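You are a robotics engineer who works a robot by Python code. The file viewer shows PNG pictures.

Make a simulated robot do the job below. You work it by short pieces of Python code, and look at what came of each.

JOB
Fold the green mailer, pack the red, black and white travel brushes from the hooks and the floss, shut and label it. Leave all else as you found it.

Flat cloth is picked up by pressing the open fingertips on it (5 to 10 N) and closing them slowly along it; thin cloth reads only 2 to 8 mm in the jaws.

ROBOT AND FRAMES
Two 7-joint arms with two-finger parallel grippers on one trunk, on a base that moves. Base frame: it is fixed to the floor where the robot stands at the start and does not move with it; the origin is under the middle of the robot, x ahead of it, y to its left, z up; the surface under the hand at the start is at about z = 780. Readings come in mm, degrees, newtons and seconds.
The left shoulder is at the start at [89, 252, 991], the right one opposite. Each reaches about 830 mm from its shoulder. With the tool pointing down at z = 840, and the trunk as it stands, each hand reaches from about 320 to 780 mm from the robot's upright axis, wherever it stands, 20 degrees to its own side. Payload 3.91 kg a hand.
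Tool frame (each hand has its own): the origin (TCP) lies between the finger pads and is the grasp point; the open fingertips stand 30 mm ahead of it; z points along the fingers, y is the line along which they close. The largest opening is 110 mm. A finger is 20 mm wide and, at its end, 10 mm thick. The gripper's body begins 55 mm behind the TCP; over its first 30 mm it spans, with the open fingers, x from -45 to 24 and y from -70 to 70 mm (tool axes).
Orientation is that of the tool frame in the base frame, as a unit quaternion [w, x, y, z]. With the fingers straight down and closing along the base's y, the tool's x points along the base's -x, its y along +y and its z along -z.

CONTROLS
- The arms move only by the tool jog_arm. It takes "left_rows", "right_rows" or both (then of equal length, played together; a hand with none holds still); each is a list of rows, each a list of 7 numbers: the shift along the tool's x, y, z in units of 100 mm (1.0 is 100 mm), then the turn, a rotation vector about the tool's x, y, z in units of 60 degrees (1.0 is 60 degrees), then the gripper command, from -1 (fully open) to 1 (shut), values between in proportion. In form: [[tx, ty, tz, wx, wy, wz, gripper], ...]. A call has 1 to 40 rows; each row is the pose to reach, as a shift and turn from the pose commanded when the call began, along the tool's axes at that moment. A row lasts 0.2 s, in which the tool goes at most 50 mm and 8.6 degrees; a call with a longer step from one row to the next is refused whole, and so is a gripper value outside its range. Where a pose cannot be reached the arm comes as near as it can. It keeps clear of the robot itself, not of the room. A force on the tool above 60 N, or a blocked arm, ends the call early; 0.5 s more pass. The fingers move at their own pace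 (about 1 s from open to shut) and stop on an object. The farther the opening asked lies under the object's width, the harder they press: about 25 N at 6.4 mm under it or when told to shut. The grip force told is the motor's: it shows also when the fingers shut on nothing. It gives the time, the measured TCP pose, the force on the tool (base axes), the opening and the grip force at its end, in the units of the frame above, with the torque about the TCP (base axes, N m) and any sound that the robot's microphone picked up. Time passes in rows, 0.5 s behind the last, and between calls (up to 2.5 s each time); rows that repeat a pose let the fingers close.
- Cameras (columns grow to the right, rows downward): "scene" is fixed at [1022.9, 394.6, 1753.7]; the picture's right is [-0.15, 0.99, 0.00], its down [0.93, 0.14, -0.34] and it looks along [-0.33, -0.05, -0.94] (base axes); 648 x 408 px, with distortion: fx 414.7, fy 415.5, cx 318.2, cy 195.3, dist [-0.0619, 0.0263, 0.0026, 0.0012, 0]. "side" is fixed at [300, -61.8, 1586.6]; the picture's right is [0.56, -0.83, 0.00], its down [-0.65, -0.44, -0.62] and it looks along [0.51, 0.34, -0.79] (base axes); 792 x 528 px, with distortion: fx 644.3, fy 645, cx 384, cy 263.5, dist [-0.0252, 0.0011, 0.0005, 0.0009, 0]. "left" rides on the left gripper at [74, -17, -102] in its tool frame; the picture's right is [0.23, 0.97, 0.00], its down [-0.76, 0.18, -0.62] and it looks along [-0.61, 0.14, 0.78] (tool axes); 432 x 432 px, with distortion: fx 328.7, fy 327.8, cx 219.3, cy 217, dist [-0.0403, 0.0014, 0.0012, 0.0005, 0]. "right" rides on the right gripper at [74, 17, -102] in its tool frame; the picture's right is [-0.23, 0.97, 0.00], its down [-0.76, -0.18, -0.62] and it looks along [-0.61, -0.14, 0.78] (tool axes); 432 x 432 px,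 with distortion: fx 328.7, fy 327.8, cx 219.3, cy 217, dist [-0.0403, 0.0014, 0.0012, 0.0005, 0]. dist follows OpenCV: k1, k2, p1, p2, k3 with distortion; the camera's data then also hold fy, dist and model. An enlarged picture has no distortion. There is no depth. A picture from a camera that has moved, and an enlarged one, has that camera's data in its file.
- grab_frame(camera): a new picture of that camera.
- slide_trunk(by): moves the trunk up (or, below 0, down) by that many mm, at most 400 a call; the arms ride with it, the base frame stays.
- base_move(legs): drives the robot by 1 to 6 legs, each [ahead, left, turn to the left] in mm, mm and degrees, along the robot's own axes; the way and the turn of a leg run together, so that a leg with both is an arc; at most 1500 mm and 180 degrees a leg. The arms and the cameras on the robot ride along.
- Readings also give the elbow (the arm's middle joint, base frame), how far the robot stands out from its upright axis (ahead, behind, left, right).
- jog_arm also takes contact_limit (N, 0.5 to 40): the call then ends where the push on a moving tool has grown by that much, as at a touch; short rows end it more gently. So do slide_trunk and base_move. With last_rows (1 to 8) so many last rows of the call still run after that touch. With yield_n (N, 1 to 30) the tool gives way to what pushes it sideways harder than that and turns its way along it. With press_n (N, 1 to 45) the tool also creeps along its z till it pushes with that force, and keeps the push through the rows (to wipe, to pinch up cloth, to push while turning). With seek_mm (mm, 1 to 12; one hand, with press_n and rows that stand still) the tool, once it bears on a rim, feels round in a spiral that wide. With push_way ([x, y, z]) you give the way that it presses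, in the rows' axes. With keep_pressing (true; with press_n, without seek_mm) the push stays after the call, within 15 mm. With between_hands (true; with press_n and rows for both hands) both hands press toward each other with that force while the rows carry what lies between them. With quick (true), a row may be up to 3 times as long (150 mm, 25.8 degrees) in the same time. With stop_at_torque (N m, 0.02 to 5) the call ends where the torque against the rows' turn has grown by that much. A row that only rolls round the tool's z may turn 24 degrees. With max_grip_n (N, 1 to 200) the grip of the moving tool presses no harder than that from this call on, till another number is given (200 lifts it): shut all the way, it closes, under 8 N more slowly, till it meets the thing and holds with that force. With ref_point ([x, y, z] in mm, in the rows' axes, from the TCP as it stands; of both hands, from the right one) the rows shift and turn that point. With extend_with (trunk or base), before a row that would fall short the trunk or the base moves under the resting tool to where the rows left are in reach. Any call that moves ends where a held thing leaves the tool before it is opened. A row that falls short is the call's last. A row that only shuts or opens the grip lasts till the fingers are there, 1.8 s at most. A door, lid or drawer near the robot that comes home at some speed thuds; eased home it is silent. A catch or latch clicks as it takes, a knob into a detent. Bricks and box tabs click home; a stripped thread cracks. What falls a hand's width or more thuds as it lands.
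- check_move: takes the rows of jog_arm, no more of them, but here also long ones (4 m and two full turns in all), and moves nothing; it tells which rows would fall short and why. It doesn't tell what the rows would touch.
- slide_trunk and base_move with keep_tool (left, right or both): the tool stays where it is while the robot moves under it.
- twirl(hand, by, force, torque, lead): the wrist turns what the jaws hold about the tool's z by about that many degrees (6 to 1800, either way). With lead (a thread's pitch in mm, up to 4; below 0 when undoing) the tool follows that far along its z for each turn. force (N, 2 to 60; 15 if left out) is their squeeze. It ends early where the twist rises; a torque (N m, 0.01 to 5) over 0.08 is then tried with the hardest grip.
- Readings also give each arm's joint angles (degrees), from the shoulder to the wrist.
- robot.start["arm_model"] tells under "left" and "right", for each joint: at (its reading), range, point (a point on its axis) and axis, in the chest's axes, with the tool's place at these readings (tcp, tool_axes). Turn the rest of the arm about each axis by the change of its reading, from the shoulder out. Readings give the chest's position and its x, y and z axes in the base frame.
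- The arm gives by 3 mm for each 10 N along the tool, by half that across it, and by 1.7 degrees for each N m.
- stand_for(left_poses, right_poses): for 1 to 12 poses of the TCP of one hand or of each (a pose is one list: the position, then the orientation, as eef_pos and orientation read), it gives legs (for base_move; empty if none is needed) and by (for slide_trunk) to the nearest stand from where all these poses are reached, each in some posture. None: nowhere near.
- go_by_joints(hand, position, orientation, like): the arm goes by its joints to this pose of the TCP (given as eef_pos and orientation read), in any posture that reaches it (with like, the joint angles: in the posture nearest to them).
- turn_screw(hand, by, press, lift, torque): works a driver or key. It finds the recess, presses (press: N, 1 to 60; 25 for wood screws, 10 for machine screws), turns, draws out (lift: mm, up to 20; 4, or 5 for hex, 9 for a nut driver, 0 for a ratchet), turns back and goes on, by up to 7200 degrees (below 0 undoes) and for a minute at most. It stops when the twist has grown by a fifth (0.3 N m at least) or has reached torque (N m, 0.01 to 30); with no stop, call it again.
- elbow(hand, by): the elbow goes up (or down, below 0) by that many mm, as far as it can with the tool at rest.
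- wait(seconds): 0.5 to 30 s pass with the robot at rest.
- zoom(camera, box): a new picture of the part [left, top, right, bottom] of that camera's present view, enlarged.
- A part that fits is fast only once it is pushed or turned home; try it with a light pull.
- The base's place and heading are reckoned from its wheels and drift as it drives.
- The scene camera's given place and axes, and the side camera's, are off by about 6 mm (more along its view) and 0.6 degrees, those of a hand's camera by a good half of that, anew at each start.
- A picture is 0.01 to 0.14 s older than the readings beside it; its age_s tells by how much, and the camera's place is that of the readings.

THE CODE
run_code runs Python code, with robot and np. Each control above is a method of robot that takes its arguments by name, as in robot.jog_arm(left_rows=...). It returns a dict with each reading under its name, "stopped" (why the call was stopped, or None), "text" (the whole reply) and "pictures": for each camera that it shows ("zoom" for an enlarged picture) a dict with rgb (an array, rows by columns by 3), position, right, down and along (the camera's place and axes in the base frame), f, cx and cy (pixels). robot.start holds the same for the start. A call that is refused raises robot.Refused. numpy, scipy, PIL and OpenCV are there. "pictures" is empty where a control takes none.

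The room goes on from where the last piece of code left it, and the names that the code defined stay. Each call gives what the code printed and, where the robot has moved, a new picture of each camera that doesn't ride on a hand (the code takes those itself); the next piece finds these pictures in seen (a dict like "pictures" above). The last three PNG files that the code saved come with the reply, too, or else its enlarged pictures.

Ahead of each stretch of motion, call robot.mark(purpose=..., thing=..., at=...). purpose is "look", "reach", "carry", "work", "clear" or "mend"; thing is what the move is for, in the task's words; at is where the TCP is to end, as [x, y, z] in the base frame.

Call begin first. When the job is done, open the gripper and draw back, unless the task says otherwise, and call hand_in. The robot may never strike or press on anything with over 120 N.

Request:
begin()

```text
The code runs in /workdir/runs/start0.
time: 0.0
left_eef_pos: [550.2, 288.6, 933.6]
left_orientation: [-0.001, -0.001, 1.0, 0.0]
left_wrist_force: [0.4, -0.7, -0.3]
left_torque: [0.0, -0.01, 0.03]
left_finger_gap: 110.3
left_finger_force: 0.0
left_joint angles: [123.4, 46.0, -62.9, 94.1, 89.8, -115.2, 47.6]
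left_elbow: [341.7, 471.9, 992.2]
right_eef_pos: [491.6, -63.6, 916.8]
right_orientation: [0.0, 0.0, 1.0, 0.001]
right_wrist_force: [-1.5, 0.2, -0.3]
right_torque: [0.0, -0.02, -0.01]
right_finger_gap: 110.0
right_finger_force: 0.0
right_joint angles: [121.3, 18.5, -63.8, 99.8, -90.6, 115.1, -99.9]
right_elbow: [414.7, -333.5, 980.2]
trunk travel left (down, up): [-250.0, 264.0]
robot x, y, heading: [-1.4, 2.3, -0.0]
stands out: [603.0, 321.0, 552.0, 402.0]
chest position: [73.2, -0.5, 1002.6]
chest axes: [[0.8068, 0.0, -0.5908], [0.0, 1.0, 0.0], [0.5908, 0.0, 0.8068]]
at 0 s; pictures: scene, side
```

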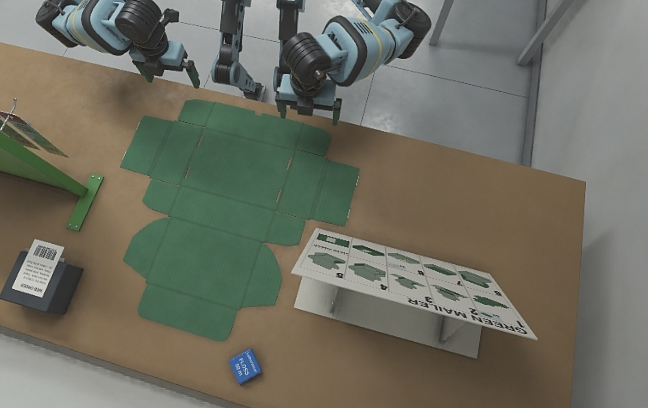

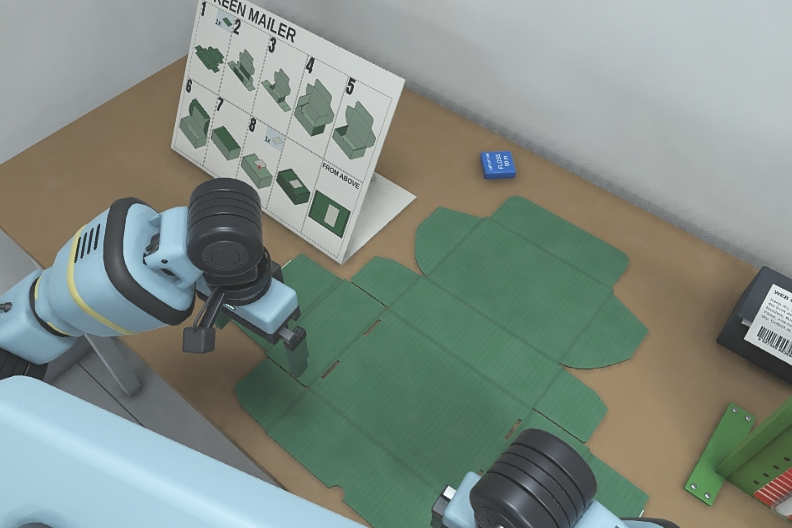

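```python
import numpy as np, cv2
from PIL import Image
print(robot.start.keys())
print(robot.start['pictures'].keys())
print(robot.start['arm_model'])
def save(p,name):
    Image.fromarray(p['rgb']).save(name)
z=robot.zoom(camera='side',box=[165,0,415,265]); print(z.keys(), z['text']); save(z['pictures']['zoom'],'z1.png')
print({k:v for k,v in z['pictures']['zoom'].items() if k!='rgb'}, z['pictures']['zoom']['rgb'].shape)
l=robot.grab_frame(camera='left'); save(l['pictures']['left'],'l.png')
r=robot.grab_frame(camera='right'); save(r['pictures']['right'],'r.png')
```

```text
dict_keys(['stopped', 'text', 'time', 'left_eef_pos', 'left_orientation', 'left_wrist_force', 'left_torque', 'left_finger_gap', 'left_finger_force', 'left_joint angles', 'left_elbow', 'right_eef_pos', 'right_orientation', 'right_wrist_force', 'right_torque', 'right_finger_gap', 'right_finger_force', 'right_joint angles', 'right_elbow', 'trunk travel left (down, up)', 'robot x, y, heading', 'stands out', 'chest position', 'chest axes', 'pictures', 'arm_model'])
dict_keys(['scene', 'right', 'left', 'side'])
{'left': {'at': [123.39, 46.01, -62.88, 94.06, 89.78, -115.17, 47.61], 'range': [[-66.0, 170.0], [-23.0, 147.0], [-147.0, 147.0], [2.0, 144.0], [-164.0, 164.0], [-115.0, 115.0], [-172.0, 172.0]], 'point': [[20.0, 182.0, 0.0], [20.0, 252.0, 0.0], [77.9, 323.8, 38.2], [221.5, 472.9, 149.2], [263.2, 427.5, 231.4], [313.8, 288.0, 378.5], [346.2, 288.0, 334.1]], 'axis': [[0.0, -1.0, 0.0], [-0.5504, 0.0, 0.8349], [-0.5799, -0.7194, -0.3823], [0.7637, -0.3167, -0.5626], [-0.2419, 0.6676, -0.7042], [-0.5956, -0.6751, -0.4354], [-0.5904, 0.0004, 0.8071]], 'slides': [False, False, False, False, False, False, False], 'tcp': [425.9, 288.0, 225.2], 'tool_axes': [[-0.8071, -0.0012, -0.5904], [-0.0008, 1.0, -0.001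], [0.5904, -0.0004, -0.8071]]}, 'right': {'at': [121.32, 18.45, -63.75, 99.77, -90.62, 115.1, -99.91], 'range': [[-66.0, 170.0], [-23.0, 147.0], [-147.0, 147.0], [2.0, 144.0], [-164.0, 164.0], [-115.0, 115.0], [-172.0, 172.0]], 'point': [[20.0, -182.0, 0.0], [20.0, -252.0, 0.0], [100.9, -283.6, 49.2], [290.1, -331.8, 179.9], [301.8, -249.2, 239.8], [275.7, -62.8, 330.5], [308.2, -62.8, 286.1]], 'axis': [[0.0, -1.0, 0.0], [0.5199, 0.0, -0.8543], [0.8103, -0.3165, 0.4931], [-0.5858, -0.4195, 0.6934], [-0.125, 0.8921, 0.4341], [-0.7943, 0.1722, -0.5826], [0.5914, -0.0003, -0.8064]], 'slides': [False, False, False, False, False, False, False], 'tcp': [388.0, -62.8, 177.3], 'tool_axes': [[-0.8064, 0.0, -0.5914], [0.0002, 1.0, -0.0002], [0.5914, -0.0003, -0.8064]]}}
dict_keys(['stopped', 'text', '1.96 times; it has an f, cx and cy of its own', 'pictures']) 1.96 times; it has an f, cx and cy of its own
{'position': array([ 300. ,  -61.8, 1586.6]), 'right': array([ 0.5571, -0.8305,  0.    ]), 'down': array([-0.6546, -0.4391, -0.6154]), 'along': array([ 0.511 ,  0.3428, -0.7882]), 'f': 1264.0, 'cx': 582.2, 'cy': 520.7, 'age_s': 0.057} (524, 792, 3)
at 0 s; pictures: z1.png, l.png, r.png
```

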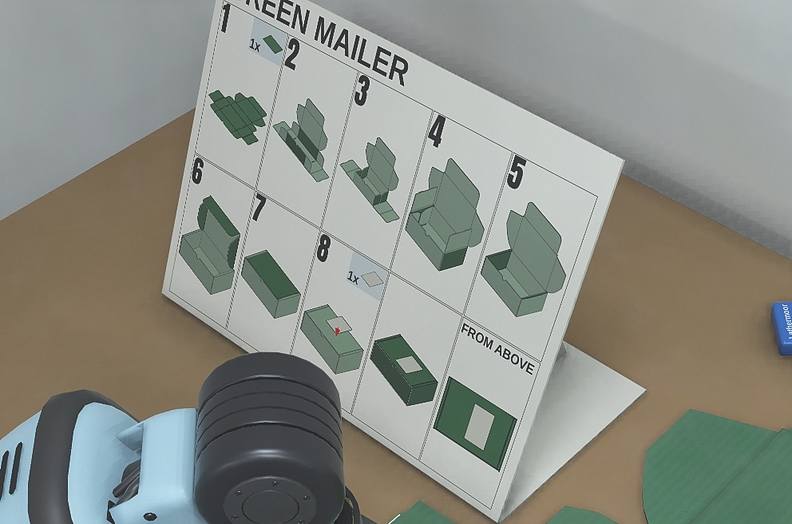

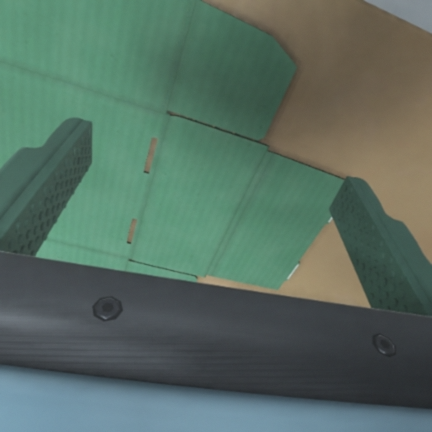

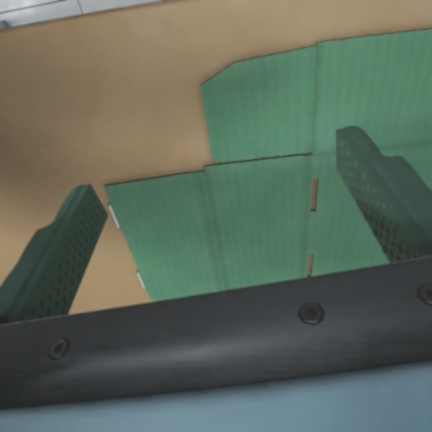

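```python
for i,b in enumerate([[170,5,300,115],[270,40,400,170],[165,80,300,205]]):
    z=robot.zoom(camera='side',box=b); save(z['pictures']['zoom'],f'z{i}.png')
```

```text
at 0 s; pictures: z0.png, z1.png, z2.png
```

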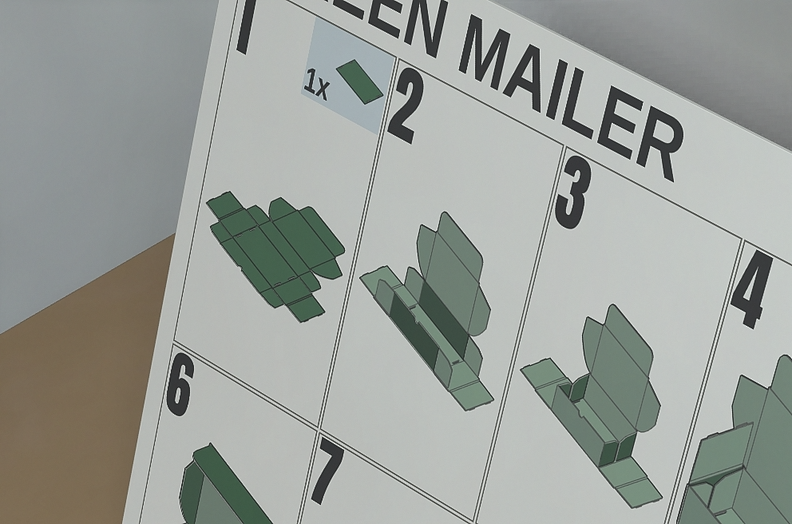

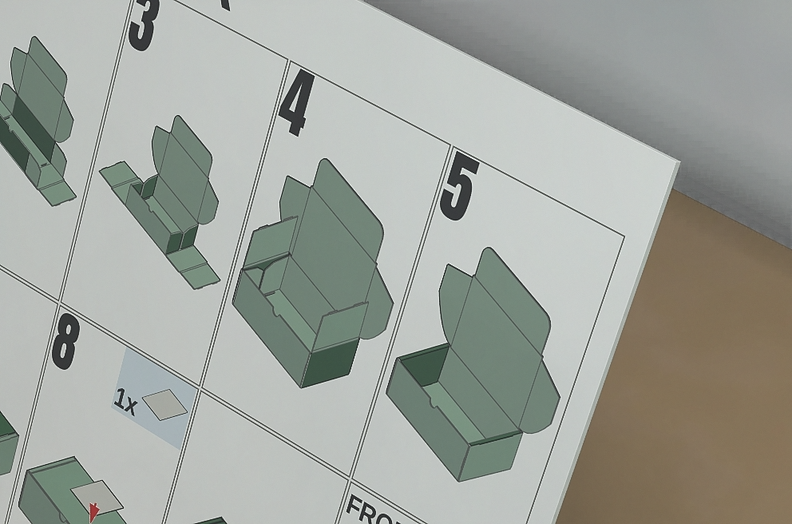

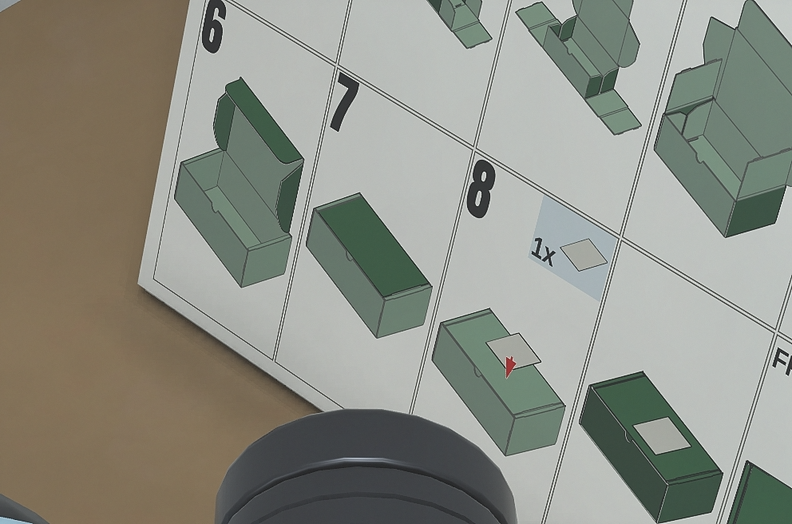

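```python
z=robot.zoom(camera='side',box=[235,110,375,250]); save(z['pictures']['zoom'],'z0.png')
z=robot.zoom(camera='scene',box=[0,80,130,330]); save(z['pictures']['zoom'],'z1.png')
z=robot.zoom(camera='side',box=[600,250,792,528]); save(z['pictures']['zoom'],'z2.png')
```

```text
at 0 s; pictures: z0.png, z1.png, z2.png
```

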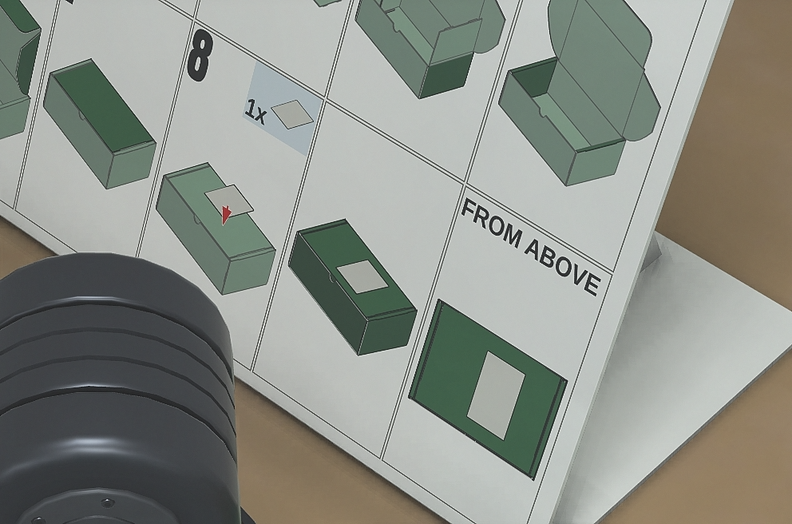

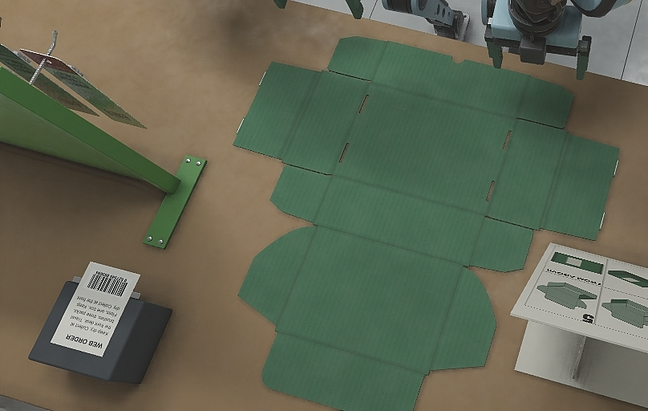

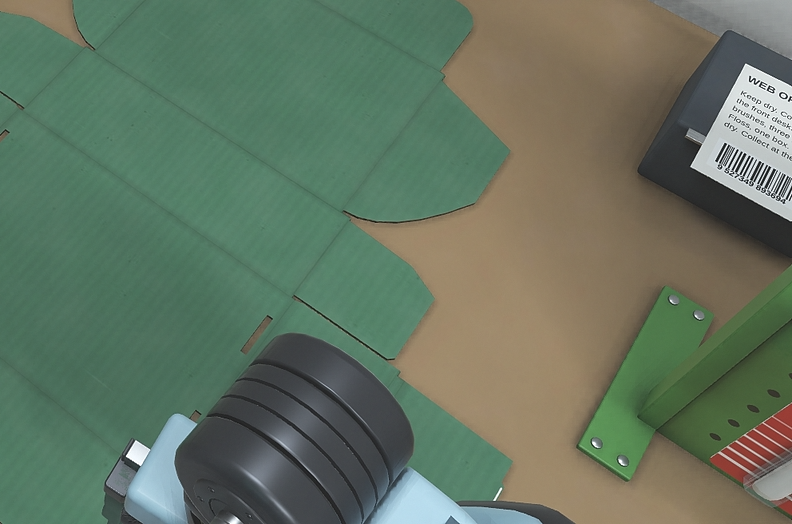

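```python
from scipy.spatial.transform import Rotation as Rot
from PIL import ImageDraw
def camK(p):
    f=p['f']; fy=p.get('fy',f)
    K=np.array([[f,0,p['cx']],[0,fy,p['cy']],[0,0,1.]])
    d=np.array(p.get('dist',[0,0,0,0,0]),float)
    R=np.array([p['right'],p['down'],p['along']],float)
    return K,d,R,np.array(p['position'],float)
def proj(p,X):
    K,d,R,t=camK(p); X=np.asarray(X,float); sh=X.shape[:-1]
    Y=(X.reshape(-1,3)-t)@R.T
    x=Y[:,0]/Y[:,2]; y=Y[:,1]/Y[:,2]; r2=x*x+y*y
    k=1+d[0]*r2+d[1]*r2**2+d[4]*r2**3
    xd=x*k+2*d[2]*x*y+d[3]*(r2+2*x*x); yd=y*k+d[2]*(r2+2*y*y)+2*d[3]*x*y
    uv=np.stack([K[0,0]*xd+K[0,2],K[1,1]*yd+K[1,2]],-1)
    uv[(Y[:,2]<=1)|(r2>4)]=-1e4
    return uv.reshape(sh+(2,))
def ray(p,uv):
    K,d,R,t=camK(p)
    n=cv2.undistortPoints(np.array(uv,float).reshape(-1,1,2),K,d).reshape(-1,2)
    v=np.c_[n,np.ones(len(n))]@R
    return t,v/np.linalg.norm(v,axis=1,keepdims=True)
def onz(p,uv,z):
    t,v=ray(p,uv); s=(z-t[2])/v[:,2]
    return t+v*s[:,None]
def tri(obs):
    A=np.zeros((3,3));b=np.zeros(3);L=[]
    for p,uv in obs:
        t,v=ray(p,uv); v=v[0]; M=np.eye(3)-np.outer(v,v); A+=M;b+=M@t;L.append((t,M))
    X=np.linalg.solve(A,b)
    return X,[float(np.linalg.norm(M@(X-t))) for t,M in L]
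def ortho(p,x0,x1,y0,y1,z,s=1.0,grid=50):
    # up = +x, left = +y
    xs=np.arange(x1,x0,-1/s); ys=np.arange(y1,y0,-1/s)
    X,Y=np.meshgrid(xs,ys,indexing='ij')
    uv=proj(p,np.stack([X,Y,np.full_like(X,z)],-1)).astype(np.float32)
    im=cv2.remap(p['rgb'],uv[...,0],uv[...,1],cv2.INTER_CUBIC)
    im=Image.fromarray(im); 
    if grid:
        d=ImageDraw.Draw(im)
        for x in np.arange(np.ceil(x0/grid)*grid,x1,grid):
            r=(x1-x)*s; d.line([(0,r),(8,r)],fill=(255,255,0)); d.text((10,r-5),str(int(x)),fill=(255,255,0))
            for y in np.arange(np.ceil(y0/grid)*grid,y1,grid):
                c=(y1-y)*s; d.line([(c-2,r),(c+2,r)],fill=(255,255,0)); d.line([(c,r-2),(c,r+2)],fill=(255,255,0))
        for y in np.arange(np.ceil(y0/grid)*grid,y1,grid):
            c=(y1-y)*s; d.text((c-8,2),str(int(y)),fill=(255,255,0))
    return im
S0=robot.start['pictures']
for k in S0: print(k,{a:b for a,b in S0[k].items() if a!='rgb'})
ortho(S0['scene'],350,1200,-350,750,780,1.0).save('o1.png')
ortho(S0['side'],350,1200,-350,750,780,1.0).save('o2.png')
```

```text
scene {'position': array([1022.9,  394.6, 1753.7]), 'right': array([-0.1533,  0.9882,  0.    ]), 'down': array([ 0.9297,  0.1443, -0.3388]), 'along': array([-0.3348, -0.052 , -0.9408]), 'f': 414.7, 'cx': 318.2, 'cy': 195.3, 'fy': 415.5, 'dist': array([-0.0619,  0.0263,  0.0026,  0.0012,  0.    ]), 'model': 'radial', 'age_s': 0.061}
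right {'position': array([ 417.2,  -45. , 1017.9]), 'right': array([ 2.267e-01,  9.739e-01, -3.000e-04]), 'down': array([ 0.7627, -0.1774,  0.622 ]), 'along': array([ 0.6057, -0.1412, -0.7831]), 'f': 328.7, 'cx': 219.3, 'cy': 217.0, 'fy': 327.8, 'dist': array([-0.0403,  0.0014,  0.0012,  0.0005,  0.    ]), 'model': 'radial', 'age_s': 0.044}
left {'position': array([ 476.1,  270.2, 1034.7]), 'right': array([-2.276e-01,  9.738e-01,  1.000e-04]), 'down': array([0.7626, 0.1781, 0.6219]), 'along': array([ 0.6056,  0.1416, -0.7831]), 'f': 328.7, 'cx': 219.3, 'cy': 217.0, 'fy': 327.8, 'dist': array([-0.0403,  0.0014,  0.0012,  0.0005,  0.    ]), 'model': 'radial', 'age_s': 0.044}
side {'position': array([ 300. ,  -61.8, 1586.6]), 'right': array([ 0.5571, -0.8305,  0.    ]), 'down': array([-0.6546, -0.4391, -0.6154]), 'along': array([ 0.511 ,  0.3428, -0.7882]), 'f': 644.3, 'cx': 384.0, 'cy': 263.5, 'fy': 645.0, 'dist': array([-0.0252,  0.0011,  0.0005,  0.0009,  0.    ]), 'model': 'radial', 'age_s': 0.057}
at 0 s; pictures: o1.png, o2.png
```

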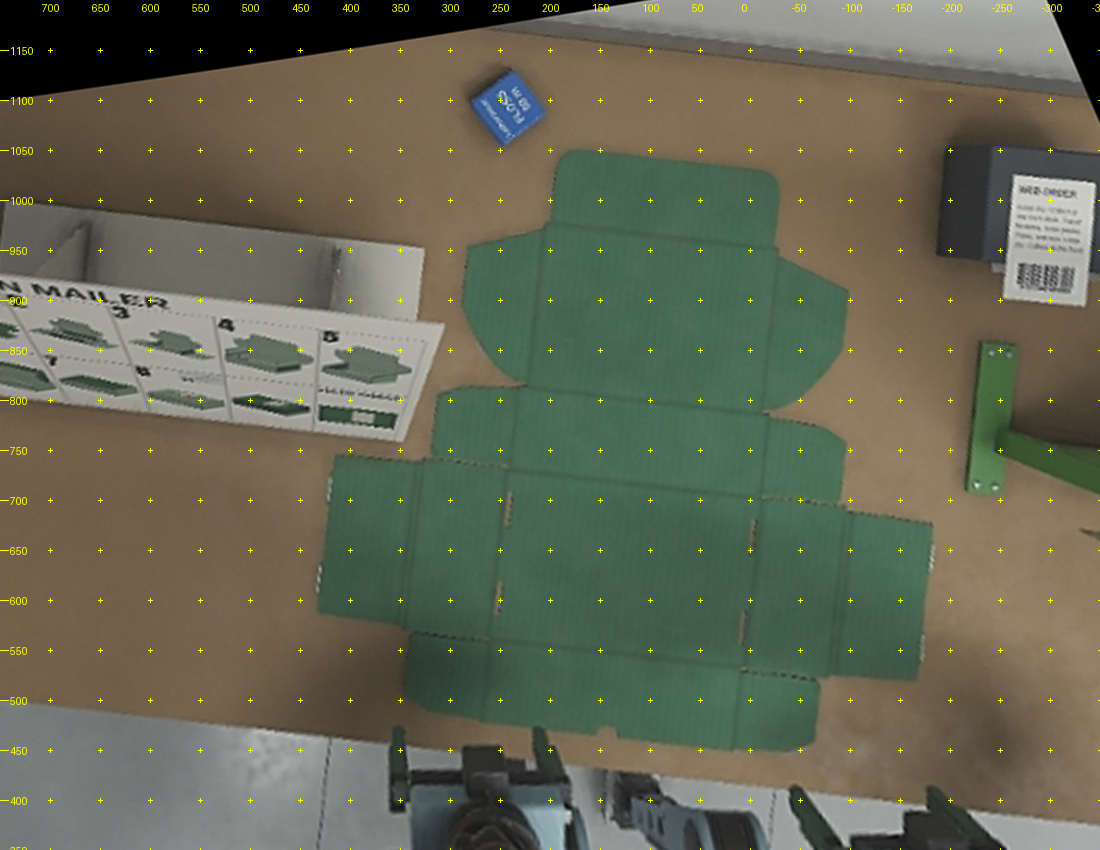

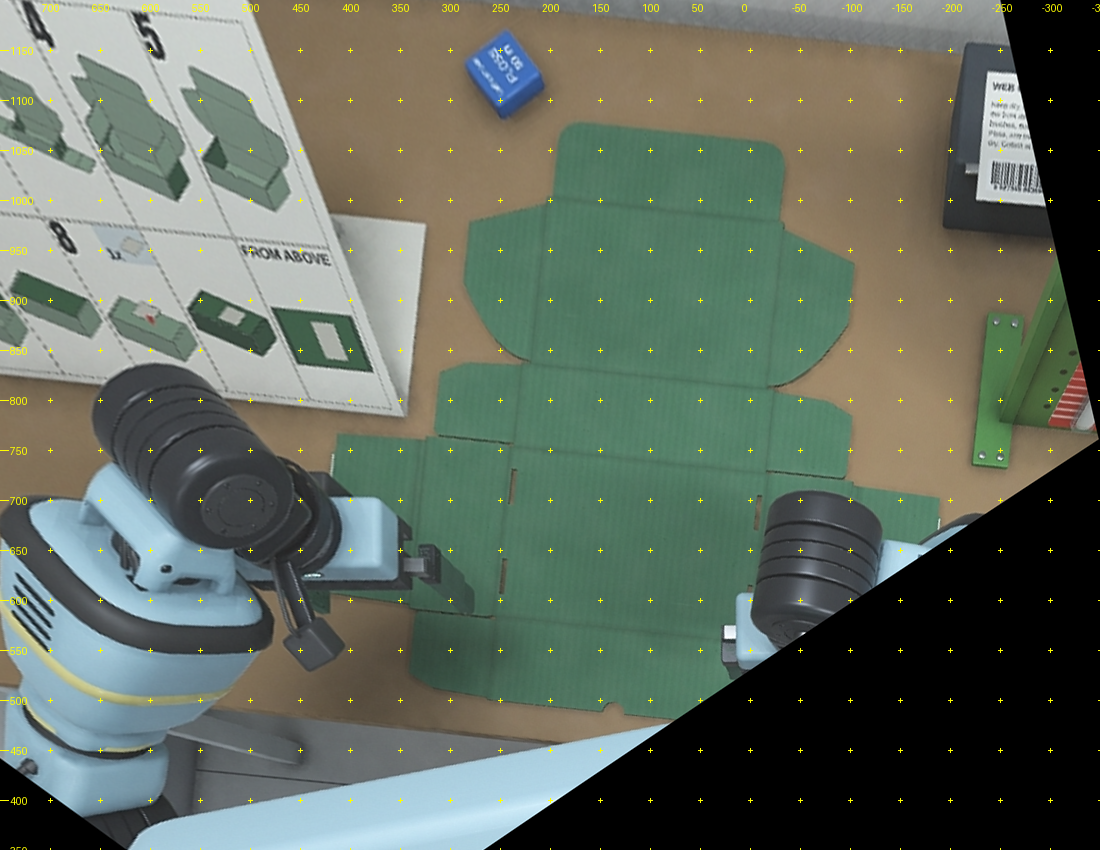

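```python
a=ortho(S0['left'],480,900,100,520,780,2.0); b=ortho(S0['right'],450,870,-270,150,780,2.0)
a.save('o1.png'); b.save('o2.png')
```

```text
at 0 s; pictures: o1.png, o2.png
```

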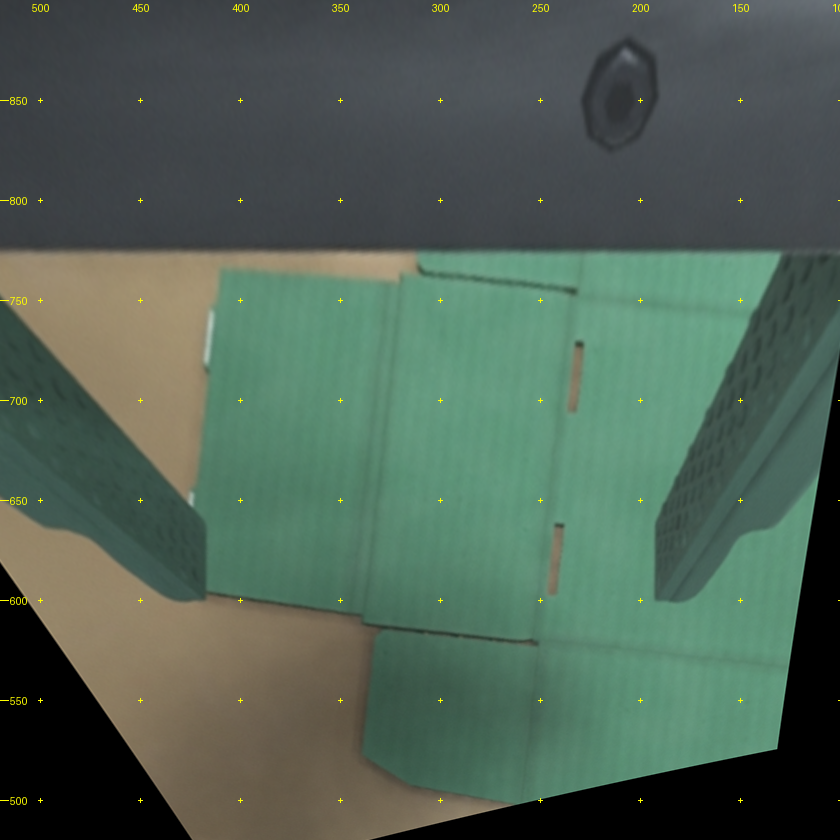

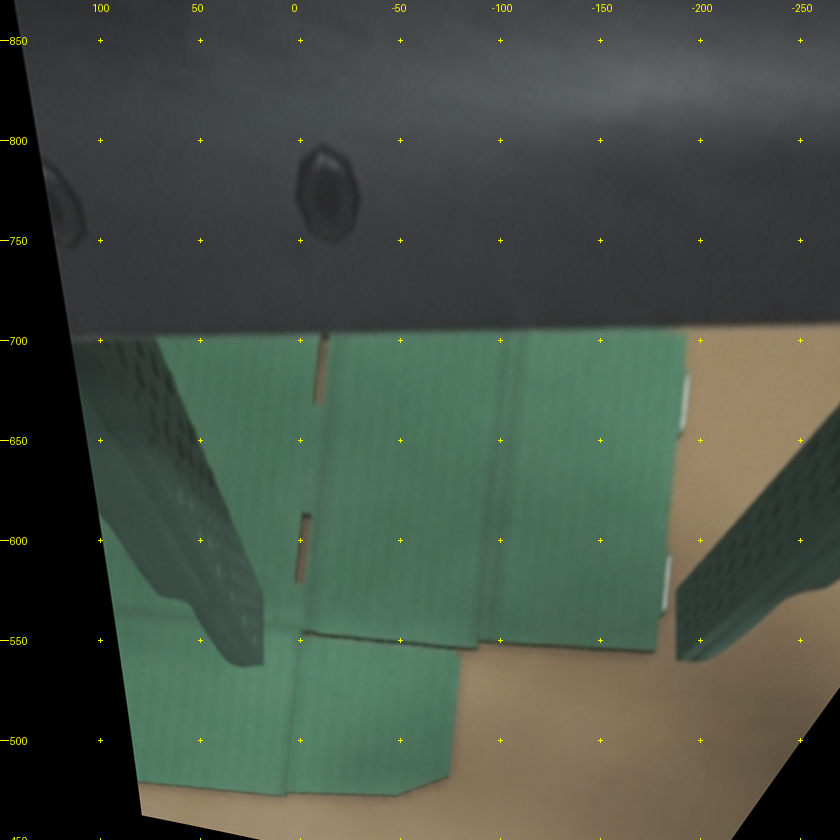

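```python
Z={}
def zm(cam,box,name=None):
    p=robot.zoom(camera=cam,box=box)['pictures']['zoom']; p['cam']=cam
    if name: Z[name]=p; save(p,name+'.png')
    return p
def mosaic(ps,x0,x1,y0,y1,z,s,frame=None,grid=50):
    xs=np.arange(x1,x0,-1/s); ys=np.arange(y1,y0,-1/s)
    X,Y=np.meshgrid(xs,ys,indexing='ij')
    P=np.stack([X,Y,np.full_like(X,z)],-1)
    if frame is not None: P=frame(P)
    out=np.zeros(X.shape+(3,),np.uint8); best=np.full(X.shape,-1.)
    for p in ps:
        uv=proj(p,P).astype(np.float32); h,w=p['rgb'].shape[:2]
        m=np.minimum(np.minimum(uv[...,0],w-1-uv[...,0]),np.minimum(uv[...,1],h-1-uv[...,1]))
        im=cv2.remap(p['rgb'],uv[...,0],uv[...,1],cv2.INTER_CUBIC)
        k=(m>best)&(m>=0); out[k]=im[k]; best[k]=m[k]
    im=Image.fromarray(out)
    if grid:
        d=ImageDraw.Draw(im)
        for x in np.arange(np.ceil(x0/grid)*grid,x1,grid):
            r=(x1-x)*s; d.text((2,r-5),str(int(x)),fill=(255,255,0))
            for y in np.arange(np.ceil(y0/grid)*grid,y1,grid):
                c=(y1-y)*s; d.line([(c-2,r),(c+2,r)],fill=(255,255,0)); d.line([(c,r-2),(c,r+2)],fill=(255,255,0))
        for y in np.arange(np.ceil(y0/grid)*grid,y1,grid):
            c=(y1-y)*s; d.text((c-8,2),str(int(y)),fill=(255,255,0))
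    return im
sc0=[zm('scene',[x,y,x+160,y+100]) for x in (0,110,230) for y in (60,140,220,300)]
sd0=[zm('side',[x,y,x+240,y+160]) for x in (220,400,552) for y in (120,250,368)]
mosaic(sc0,420,1140,-220,460,780,1.6).save('o1.png')
mosaic(sd0,440,1160,-220,460,780,1.6).save('o2.png')
```

```text
at 0 s; pictures: o1.png, o2.png
```

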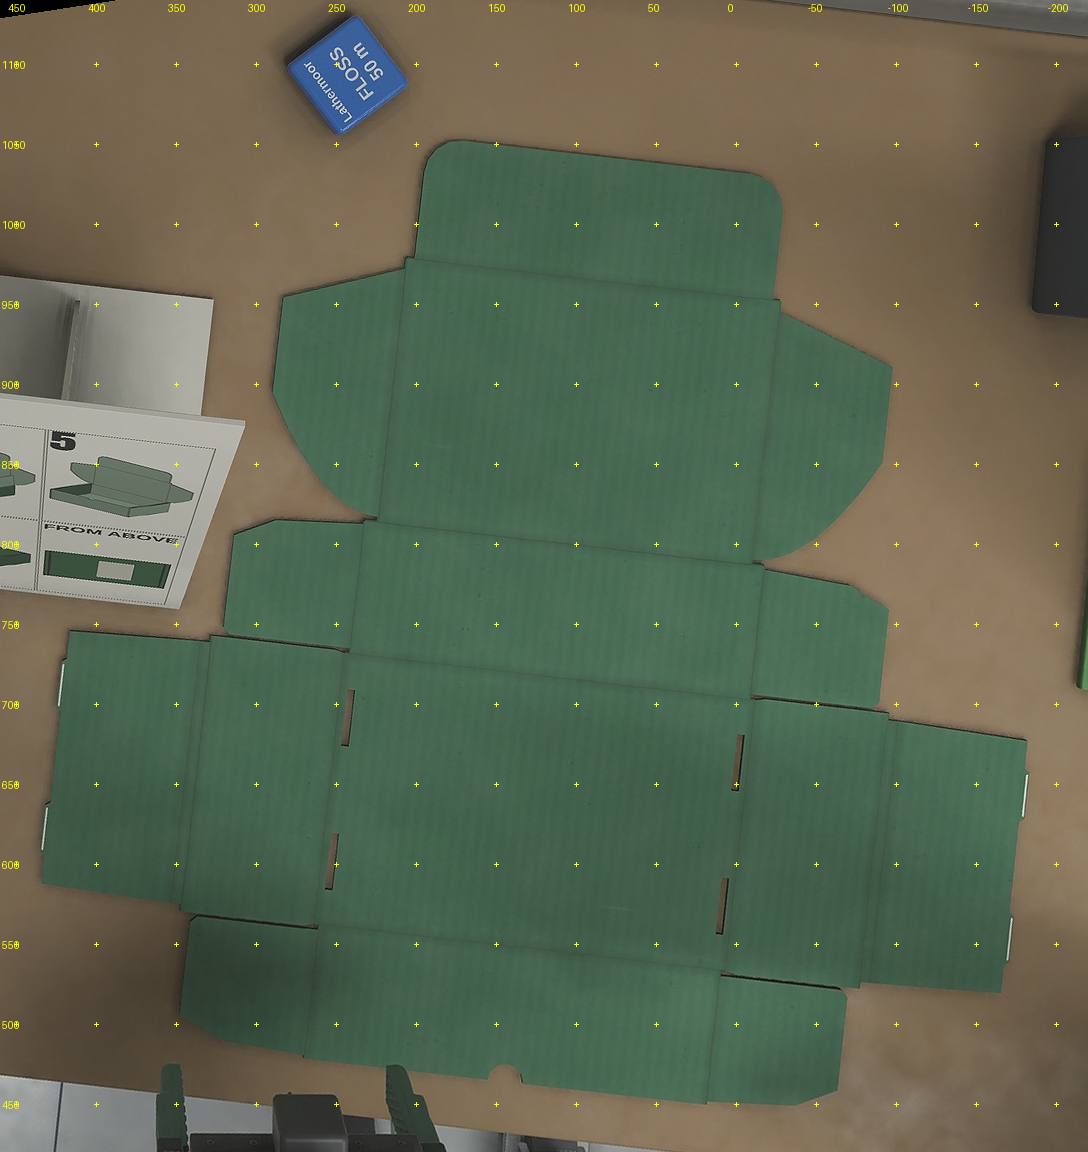

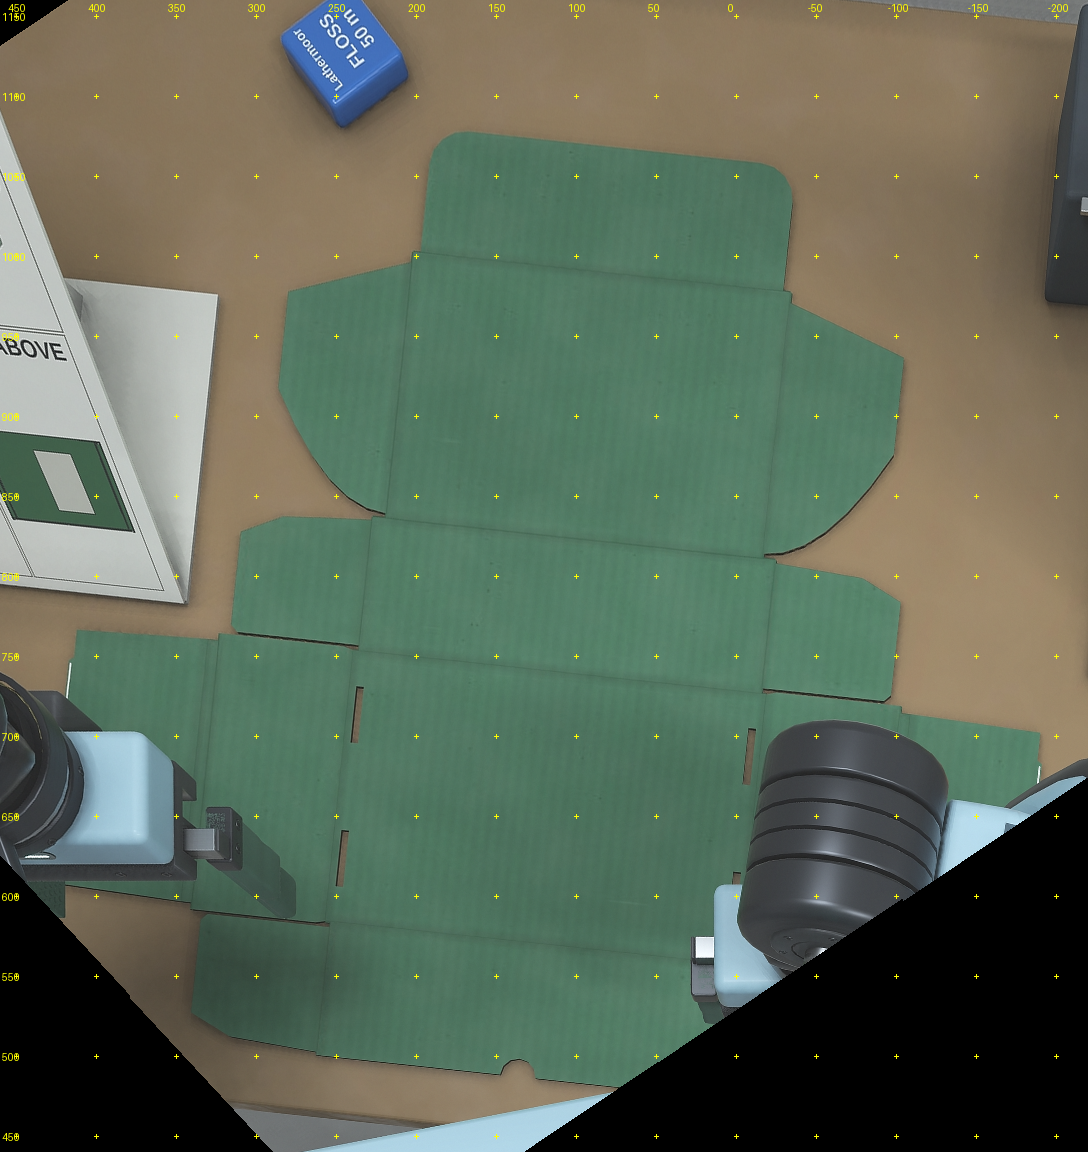

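```python
lf0=[zm('left',[x,y,x+160,y+160]) for x in (0,110,230) for y in (0,140)]
rt0=[zm('right',[x,y,x+160,y+160]) for x in (60,170,272) for y in (10,150)]
mosaic(lf0,480,800,100,460,780,3).save('o1.png')
mosaic(rt0,440,760,-220,140,780,3).save('o2.png')
p=zm('scene',[260,60,360,140],'g1')
```

```text
at 0 s; pictures: o1.png, o2.png, g1.png
```

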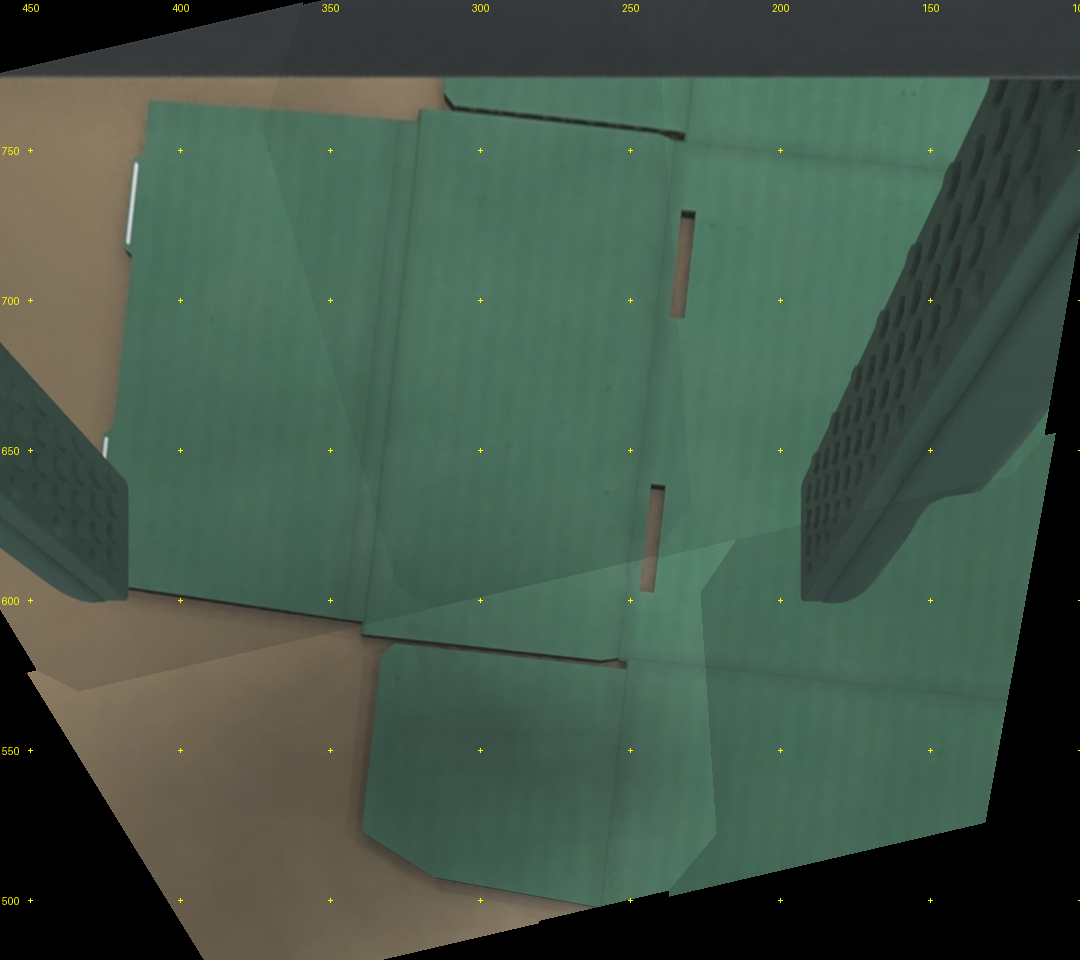

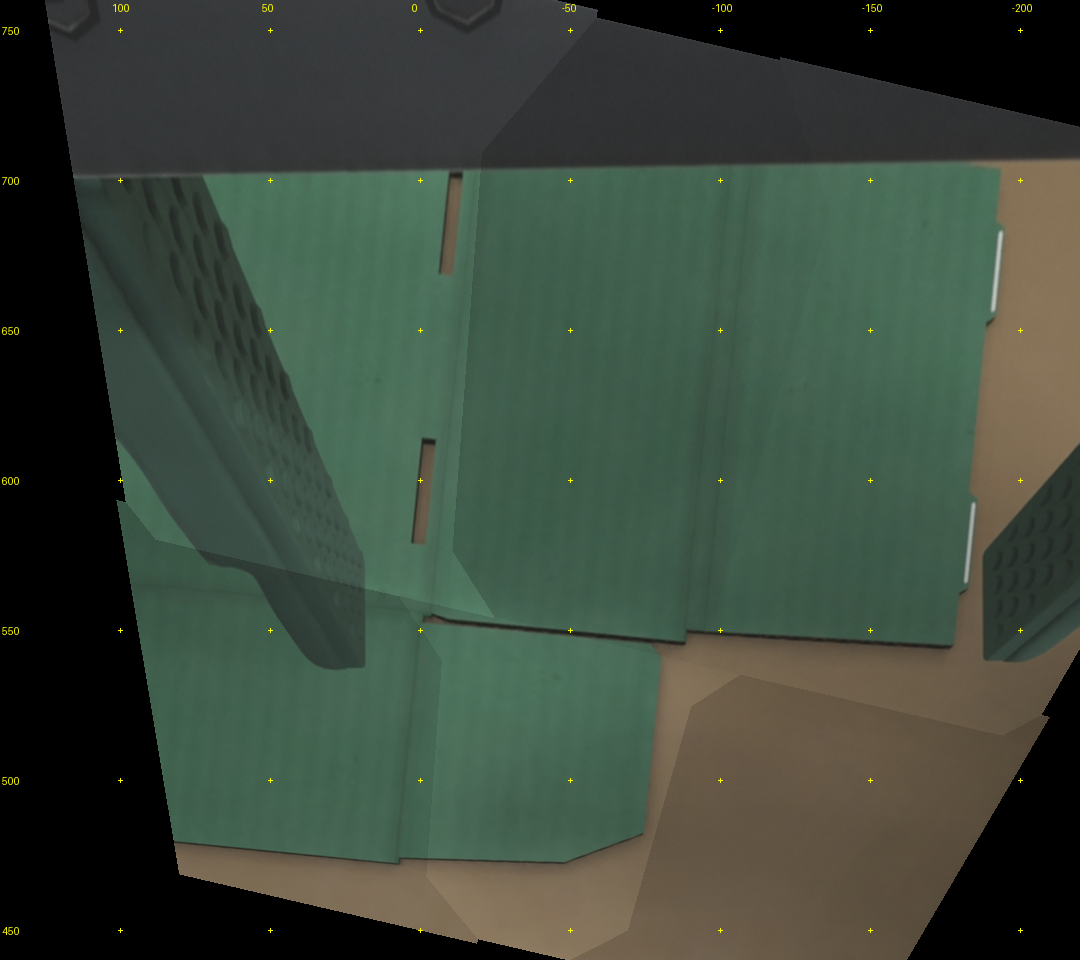

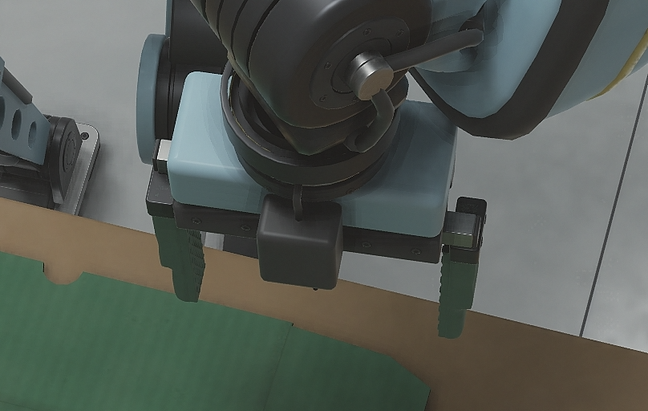

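```python
from scipy.optimize import least_squares
def o2w(c,r,x1,y1,s,z=780): return np.array([x1-r/s,y1-c/s,z])
obs={'scene':dict(sLf_t=(351,690),sLf_b=(345,746),sLn_t=(335,834),sLn_b=(329,890),sRf_t=(741,735),sRf_b=(735,791),sRn_t=(725,879),sRn_b=(719,935),
 Lif=(69,630),Lwf=(210,635),Lwn=(180,909),Rwf=(889,712),Rwn=(860,988),Rif=(1027,740),Rin=(1001,992),lidL=(406,257),lidR=(780,299),dL=(283,297),dR=(892,367),fL=(303,1057),fR=(707,1104),eFL=(180,1017)),
'side':dict(sLf_t=(360,687),sLf_b=(354,742),sLn_t=(345,830),sLn_b=(339,886),sRf_t=(752,729),sRf_b=(746,784),sRn_t=(737,872),Lif=(77,630),Lwf=(219,633),Lwn=(192,909),Rwf=(902,707),Rif=(1040,733),lidL=(412,251),lidR=(792,292),dL=(288,292),dR=(904,357),fL=(316,1054),eFL=(191,1013)),
'left':dict(sLf_t=(688,211),sLf_b=(678,318),sLn_t=(658,485),sLn_b=(647,592),Lif=(149,101),Lwf=(419,109),Lwn=(361,633),eFL=(362,831)),
'right':dict(sRf_t=(456,172),sRf_b=(446,274),sRn_t=(429,438),sRn_b=(418,543),Rwn=(686,642),Rin=(952,645),fR=(399,862))}
par={'scene':(1140,460,1.6),'side':(1160,460,1.6),'left':(800,460,3),'right':(760,140,3)}
cams=list(obs); names=list(obs['scene'])
rays={c:{n:(o2w(*v,*par[c])-S0[c]['position']) for n,v in obs[c].items()} for c in cams}
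def T(hand,st):
    q=st[hand+'_orientation']; return np.array(st[hand+'_eef_pos'],float),Rot.from_quat([q[1],q[2],q[3],q[0]]).as_matrix()
fing={'left':[((128,485),(-10,1)),((128,600),(10,1)),((802,485),(-10,-1)),((802,600),(10,-1))],
      'right':[((365,553),(-10,1)),((365,667),(10,1)),((984,553),(-10,-1)),((984,660),(10,-1))]}
def res(x,ret=False):
    r=[];cp=x[:24].reshape(4,6); z=x[24]; g=x[25]; P=x[26:].reshape(-1,2)
    for i,c in enumerate(cams):
        R0=camK(S0[c])[2]; dR=Rot.from_rotvec(R0.T@np.radians(cp[i,3:])).as_matrix(); t=S0[c]['position']+R0.T@cp[i,:3]
        k=1 if i<2 else .55
        r+=list(cp[i,:3]/(np.array([4,4,7])*k))+list(cp[i,3:]/(0.45*k))
        for n,v in rays[c].items():
            w=dR@v; X=t+w*(z-t[2])/w[2]; r+=list((X[:2]-P[names.index(n)])/0.6)
        if c in fing:
            p0,Rt=T(c,robot.start)
            for px,(fx,sy) in fing[c]:
                w=dR@(o2w(*px,*par[c])-S0[c]['position']); Xf=p0+Rt@np.array([fx,sy*(55+g),30]); X=t+w*(Xf[2]-t[2])/w[2]; r+=list((X-Xf)[:2]/0.8)
        p0,Rt=T('left',robot.start)
        if c=='scene':
            for px,sy in (((188,301),-1),((451,337),1)):
                w=dR@ray(Z['g1'],px)[1][0]; Xf=p0+Rt@np.array([-10,sy*60,30]); X=t+w*(Xf[2]-t[2])/w[2]; r+=list((X-Xf)[:2]/2)
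    r+=[(z-782)/4,g/1.5]
    return np.array(r)
x0=np.r_[np.zeros(24),782,0,np.array([o2w(*obs['scene'][n],*par['scene'])[:2]+[22,-5] for n in names]).ravel()]
sol=least_squares(res,x0); x=sol.x
print(np.round(x[:24].reshape(4,6),2),x[24:26],np.sqrt(np.mean(sol.fun**2)),np.abs(sol.fun).max())
PW={n:x[26:].reshape(-1,2)[i] for i,n in enumerate(names)}
CAL={c:x[:24].reshape(4,6)[i] for i,c in enumerate(cams)}
def fix(p,cam=None):
    if p.get('fixed'): return p
    cam=cam or p['cam']; q=dict(p); R0=camK(p)[2]; c=CAL[cam]
    dR=Rot.from_rotvec(R0.T@np.radians(c[3:])).as_matrix()
    q['position']=np.array(p['position'])+R0.T@c[:3]
    for k in('right','down','along'): q[k]=dR@np.array(p[k])
    q['fixed']=True; q['cam']=cam; return q
sl=[n for n in names if n[0]=='s']
C=np.mean([PW[n] for n in sl],0)
vv=np.mean([PW[n] for n in sl if n[1]=='L'],0)-np.mean([PW[n] for n in sl if n[1]=='R'],0)+PW['Lif']-PW['Rif']; vv/=np.linalg.norm(vv); uu=np.array([vv[1],-vv[0]])
print(C,np.degrees(np.arctan2(uu[1],uu[0])))
for n in names: print(n,np.round([(PW[n]-C)@uu,(PW[n]-C)@vv],1))
```

```text
[[-2.09  0.9  -1.4  -0.68 -0.49 -0.22]
 [-0.55  0.73  2.32 -0.16 -0.04  0.17]
 [ 0.07 -0.05  3.77  0.06  0.11 -0.07]
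 [ 2.49 -2.97 -1.7  -0.13 -0.    0.33]] [782.72418298   1.52852697] 0.50390066985567 1.504148239471328
[650.29225781 118.05468498] -6.237487185041888
sLf_t [ 62.2 122.3]
sLf_b [ 27.5 122.1]
sLn_t [-27.2 122.2]
sLn_b [-62.1 122. ]
sRf_t [  61.8 -122. ]
sRf_b [  27.4 -122.1]
sRn_t [ -27.3 -122.2]
sRn_b [ -62.3 -122.2]
Lif [ 78.7 300.7]
Lwf [ 85.9 213. ]
Lwn [-85.3 212.3]
Rwf [  86.1 -212.8]
Rwn [ -85.3 -213.3]
Rif [  78.9 -299.9]
Rin [ -77.6 -300.6]
lidL [333.4 118.7]
lidR [ 333.8 -117.3]
dL [300.  192.3]
dR [ 300.5 -191.1]
fL [-166.7  125.9]
fR [-167.2 -126.7]
eFL [-150.1  205.2]
at 0 s; pictures: none, as the robot has not moved
```

```python
BOX={'c':np.array([650.3,118.05]),'a':-6.24}
def Rb(): return Rot.from_euler('z',BOX['a'],degrees=True).as_matrix()
def B2W(P):
    P=np.asarray(P,float); return P@Rb().T+np.r_[BOX['c'],0]
def W2B(P):
    P=np.asarray(P,float); return (P-np.r_[BOX['c'],0])@Rb()
sc0=[fix(p) for p in sc0]; sd0=[fix(p) for p in sd0]
im=mosaic(sc0,-220,440,-320,320,782.7,1.8,frame=B2W); 
a=np.array(im).astype(float); a=np.clip((a-40)*2.0,0,255).astype(np.uint8); Image.fromarray(a).save('o1.png')
# profiles
im=np.array(mosaic(sc0,-220,440,-320,320,782.7,4,frame=B2W,grid=0)).astype(float)
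g=im[...,1]
def prof_u(v0,v1):
    pr=g[:,int((320-v1)*4):int((320-v0)*4)].mean(1); return 440-np.arange(len(pr))/4,pr
def prof_v(u0,u1):
    pr=g[int((440-u1)*4):int((440-u0)*4)].mean(0); return 320-np.arange(len(pr))/4,pr
from scipy.signal import find_peaks
for nm,(xx,pr) in dict(u=prof_u(20,90),v=prof_v(-20,20),vf=prof_v(-150,-100),vb=prof_v(100,150),vl=prof_v(240,290)).items():
    pk,_=find_peaks(-pr,prominence=3); print(nm,xx[pk])
p=zm('scene',[0,85,110,200],'rk'); p=zm('scene',[0,225,100,325],'dp')
```

```text
u [ 410.5   388.75  333.    167.5    84.75  -83.75 -112.25 -166.75 -168.75
 -198.   -216.75]
v [ 300.75  219.    212.    182.    150.75  143.    129.    111.     80.75
   65.     34.25   19.25  -19.75  -50.75 -104.   -128.25 -172.   -195.25
 -211.75 -218.5  -299.75 -301.75]
vf [ 206.    191.5   125.75   36.75  -32.   -109.5  -125.25 -199.75 -205.25
 -207.25]
vb [ 318.25  314.5   312.75  310.75  305.5   299.75  296.25  288.5   280.75
  278.5   273.75  268.    264.25  258.5   253.25  246.25  206.    170.75
  147.25  126.    112.    104.5    96.5    89.25   82.25   57.75   50.
   19.75  -11.5   -18.25  -26.25  -34.    -41.75  -57.    -65.    -72.75
  -79.75  -88.25 -103.   -125.   -186.75 -205.   -206.75]
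vl [ 315.25  234.5   192.5   159.75  117.75   74.5    20.25  -48.5   -63.75
  -71.25 -117.   -139.25 -170.75 -178.5  -190.75 -192.75]
at 0 s; pictures: o1.png, rk.png, dp.png
```

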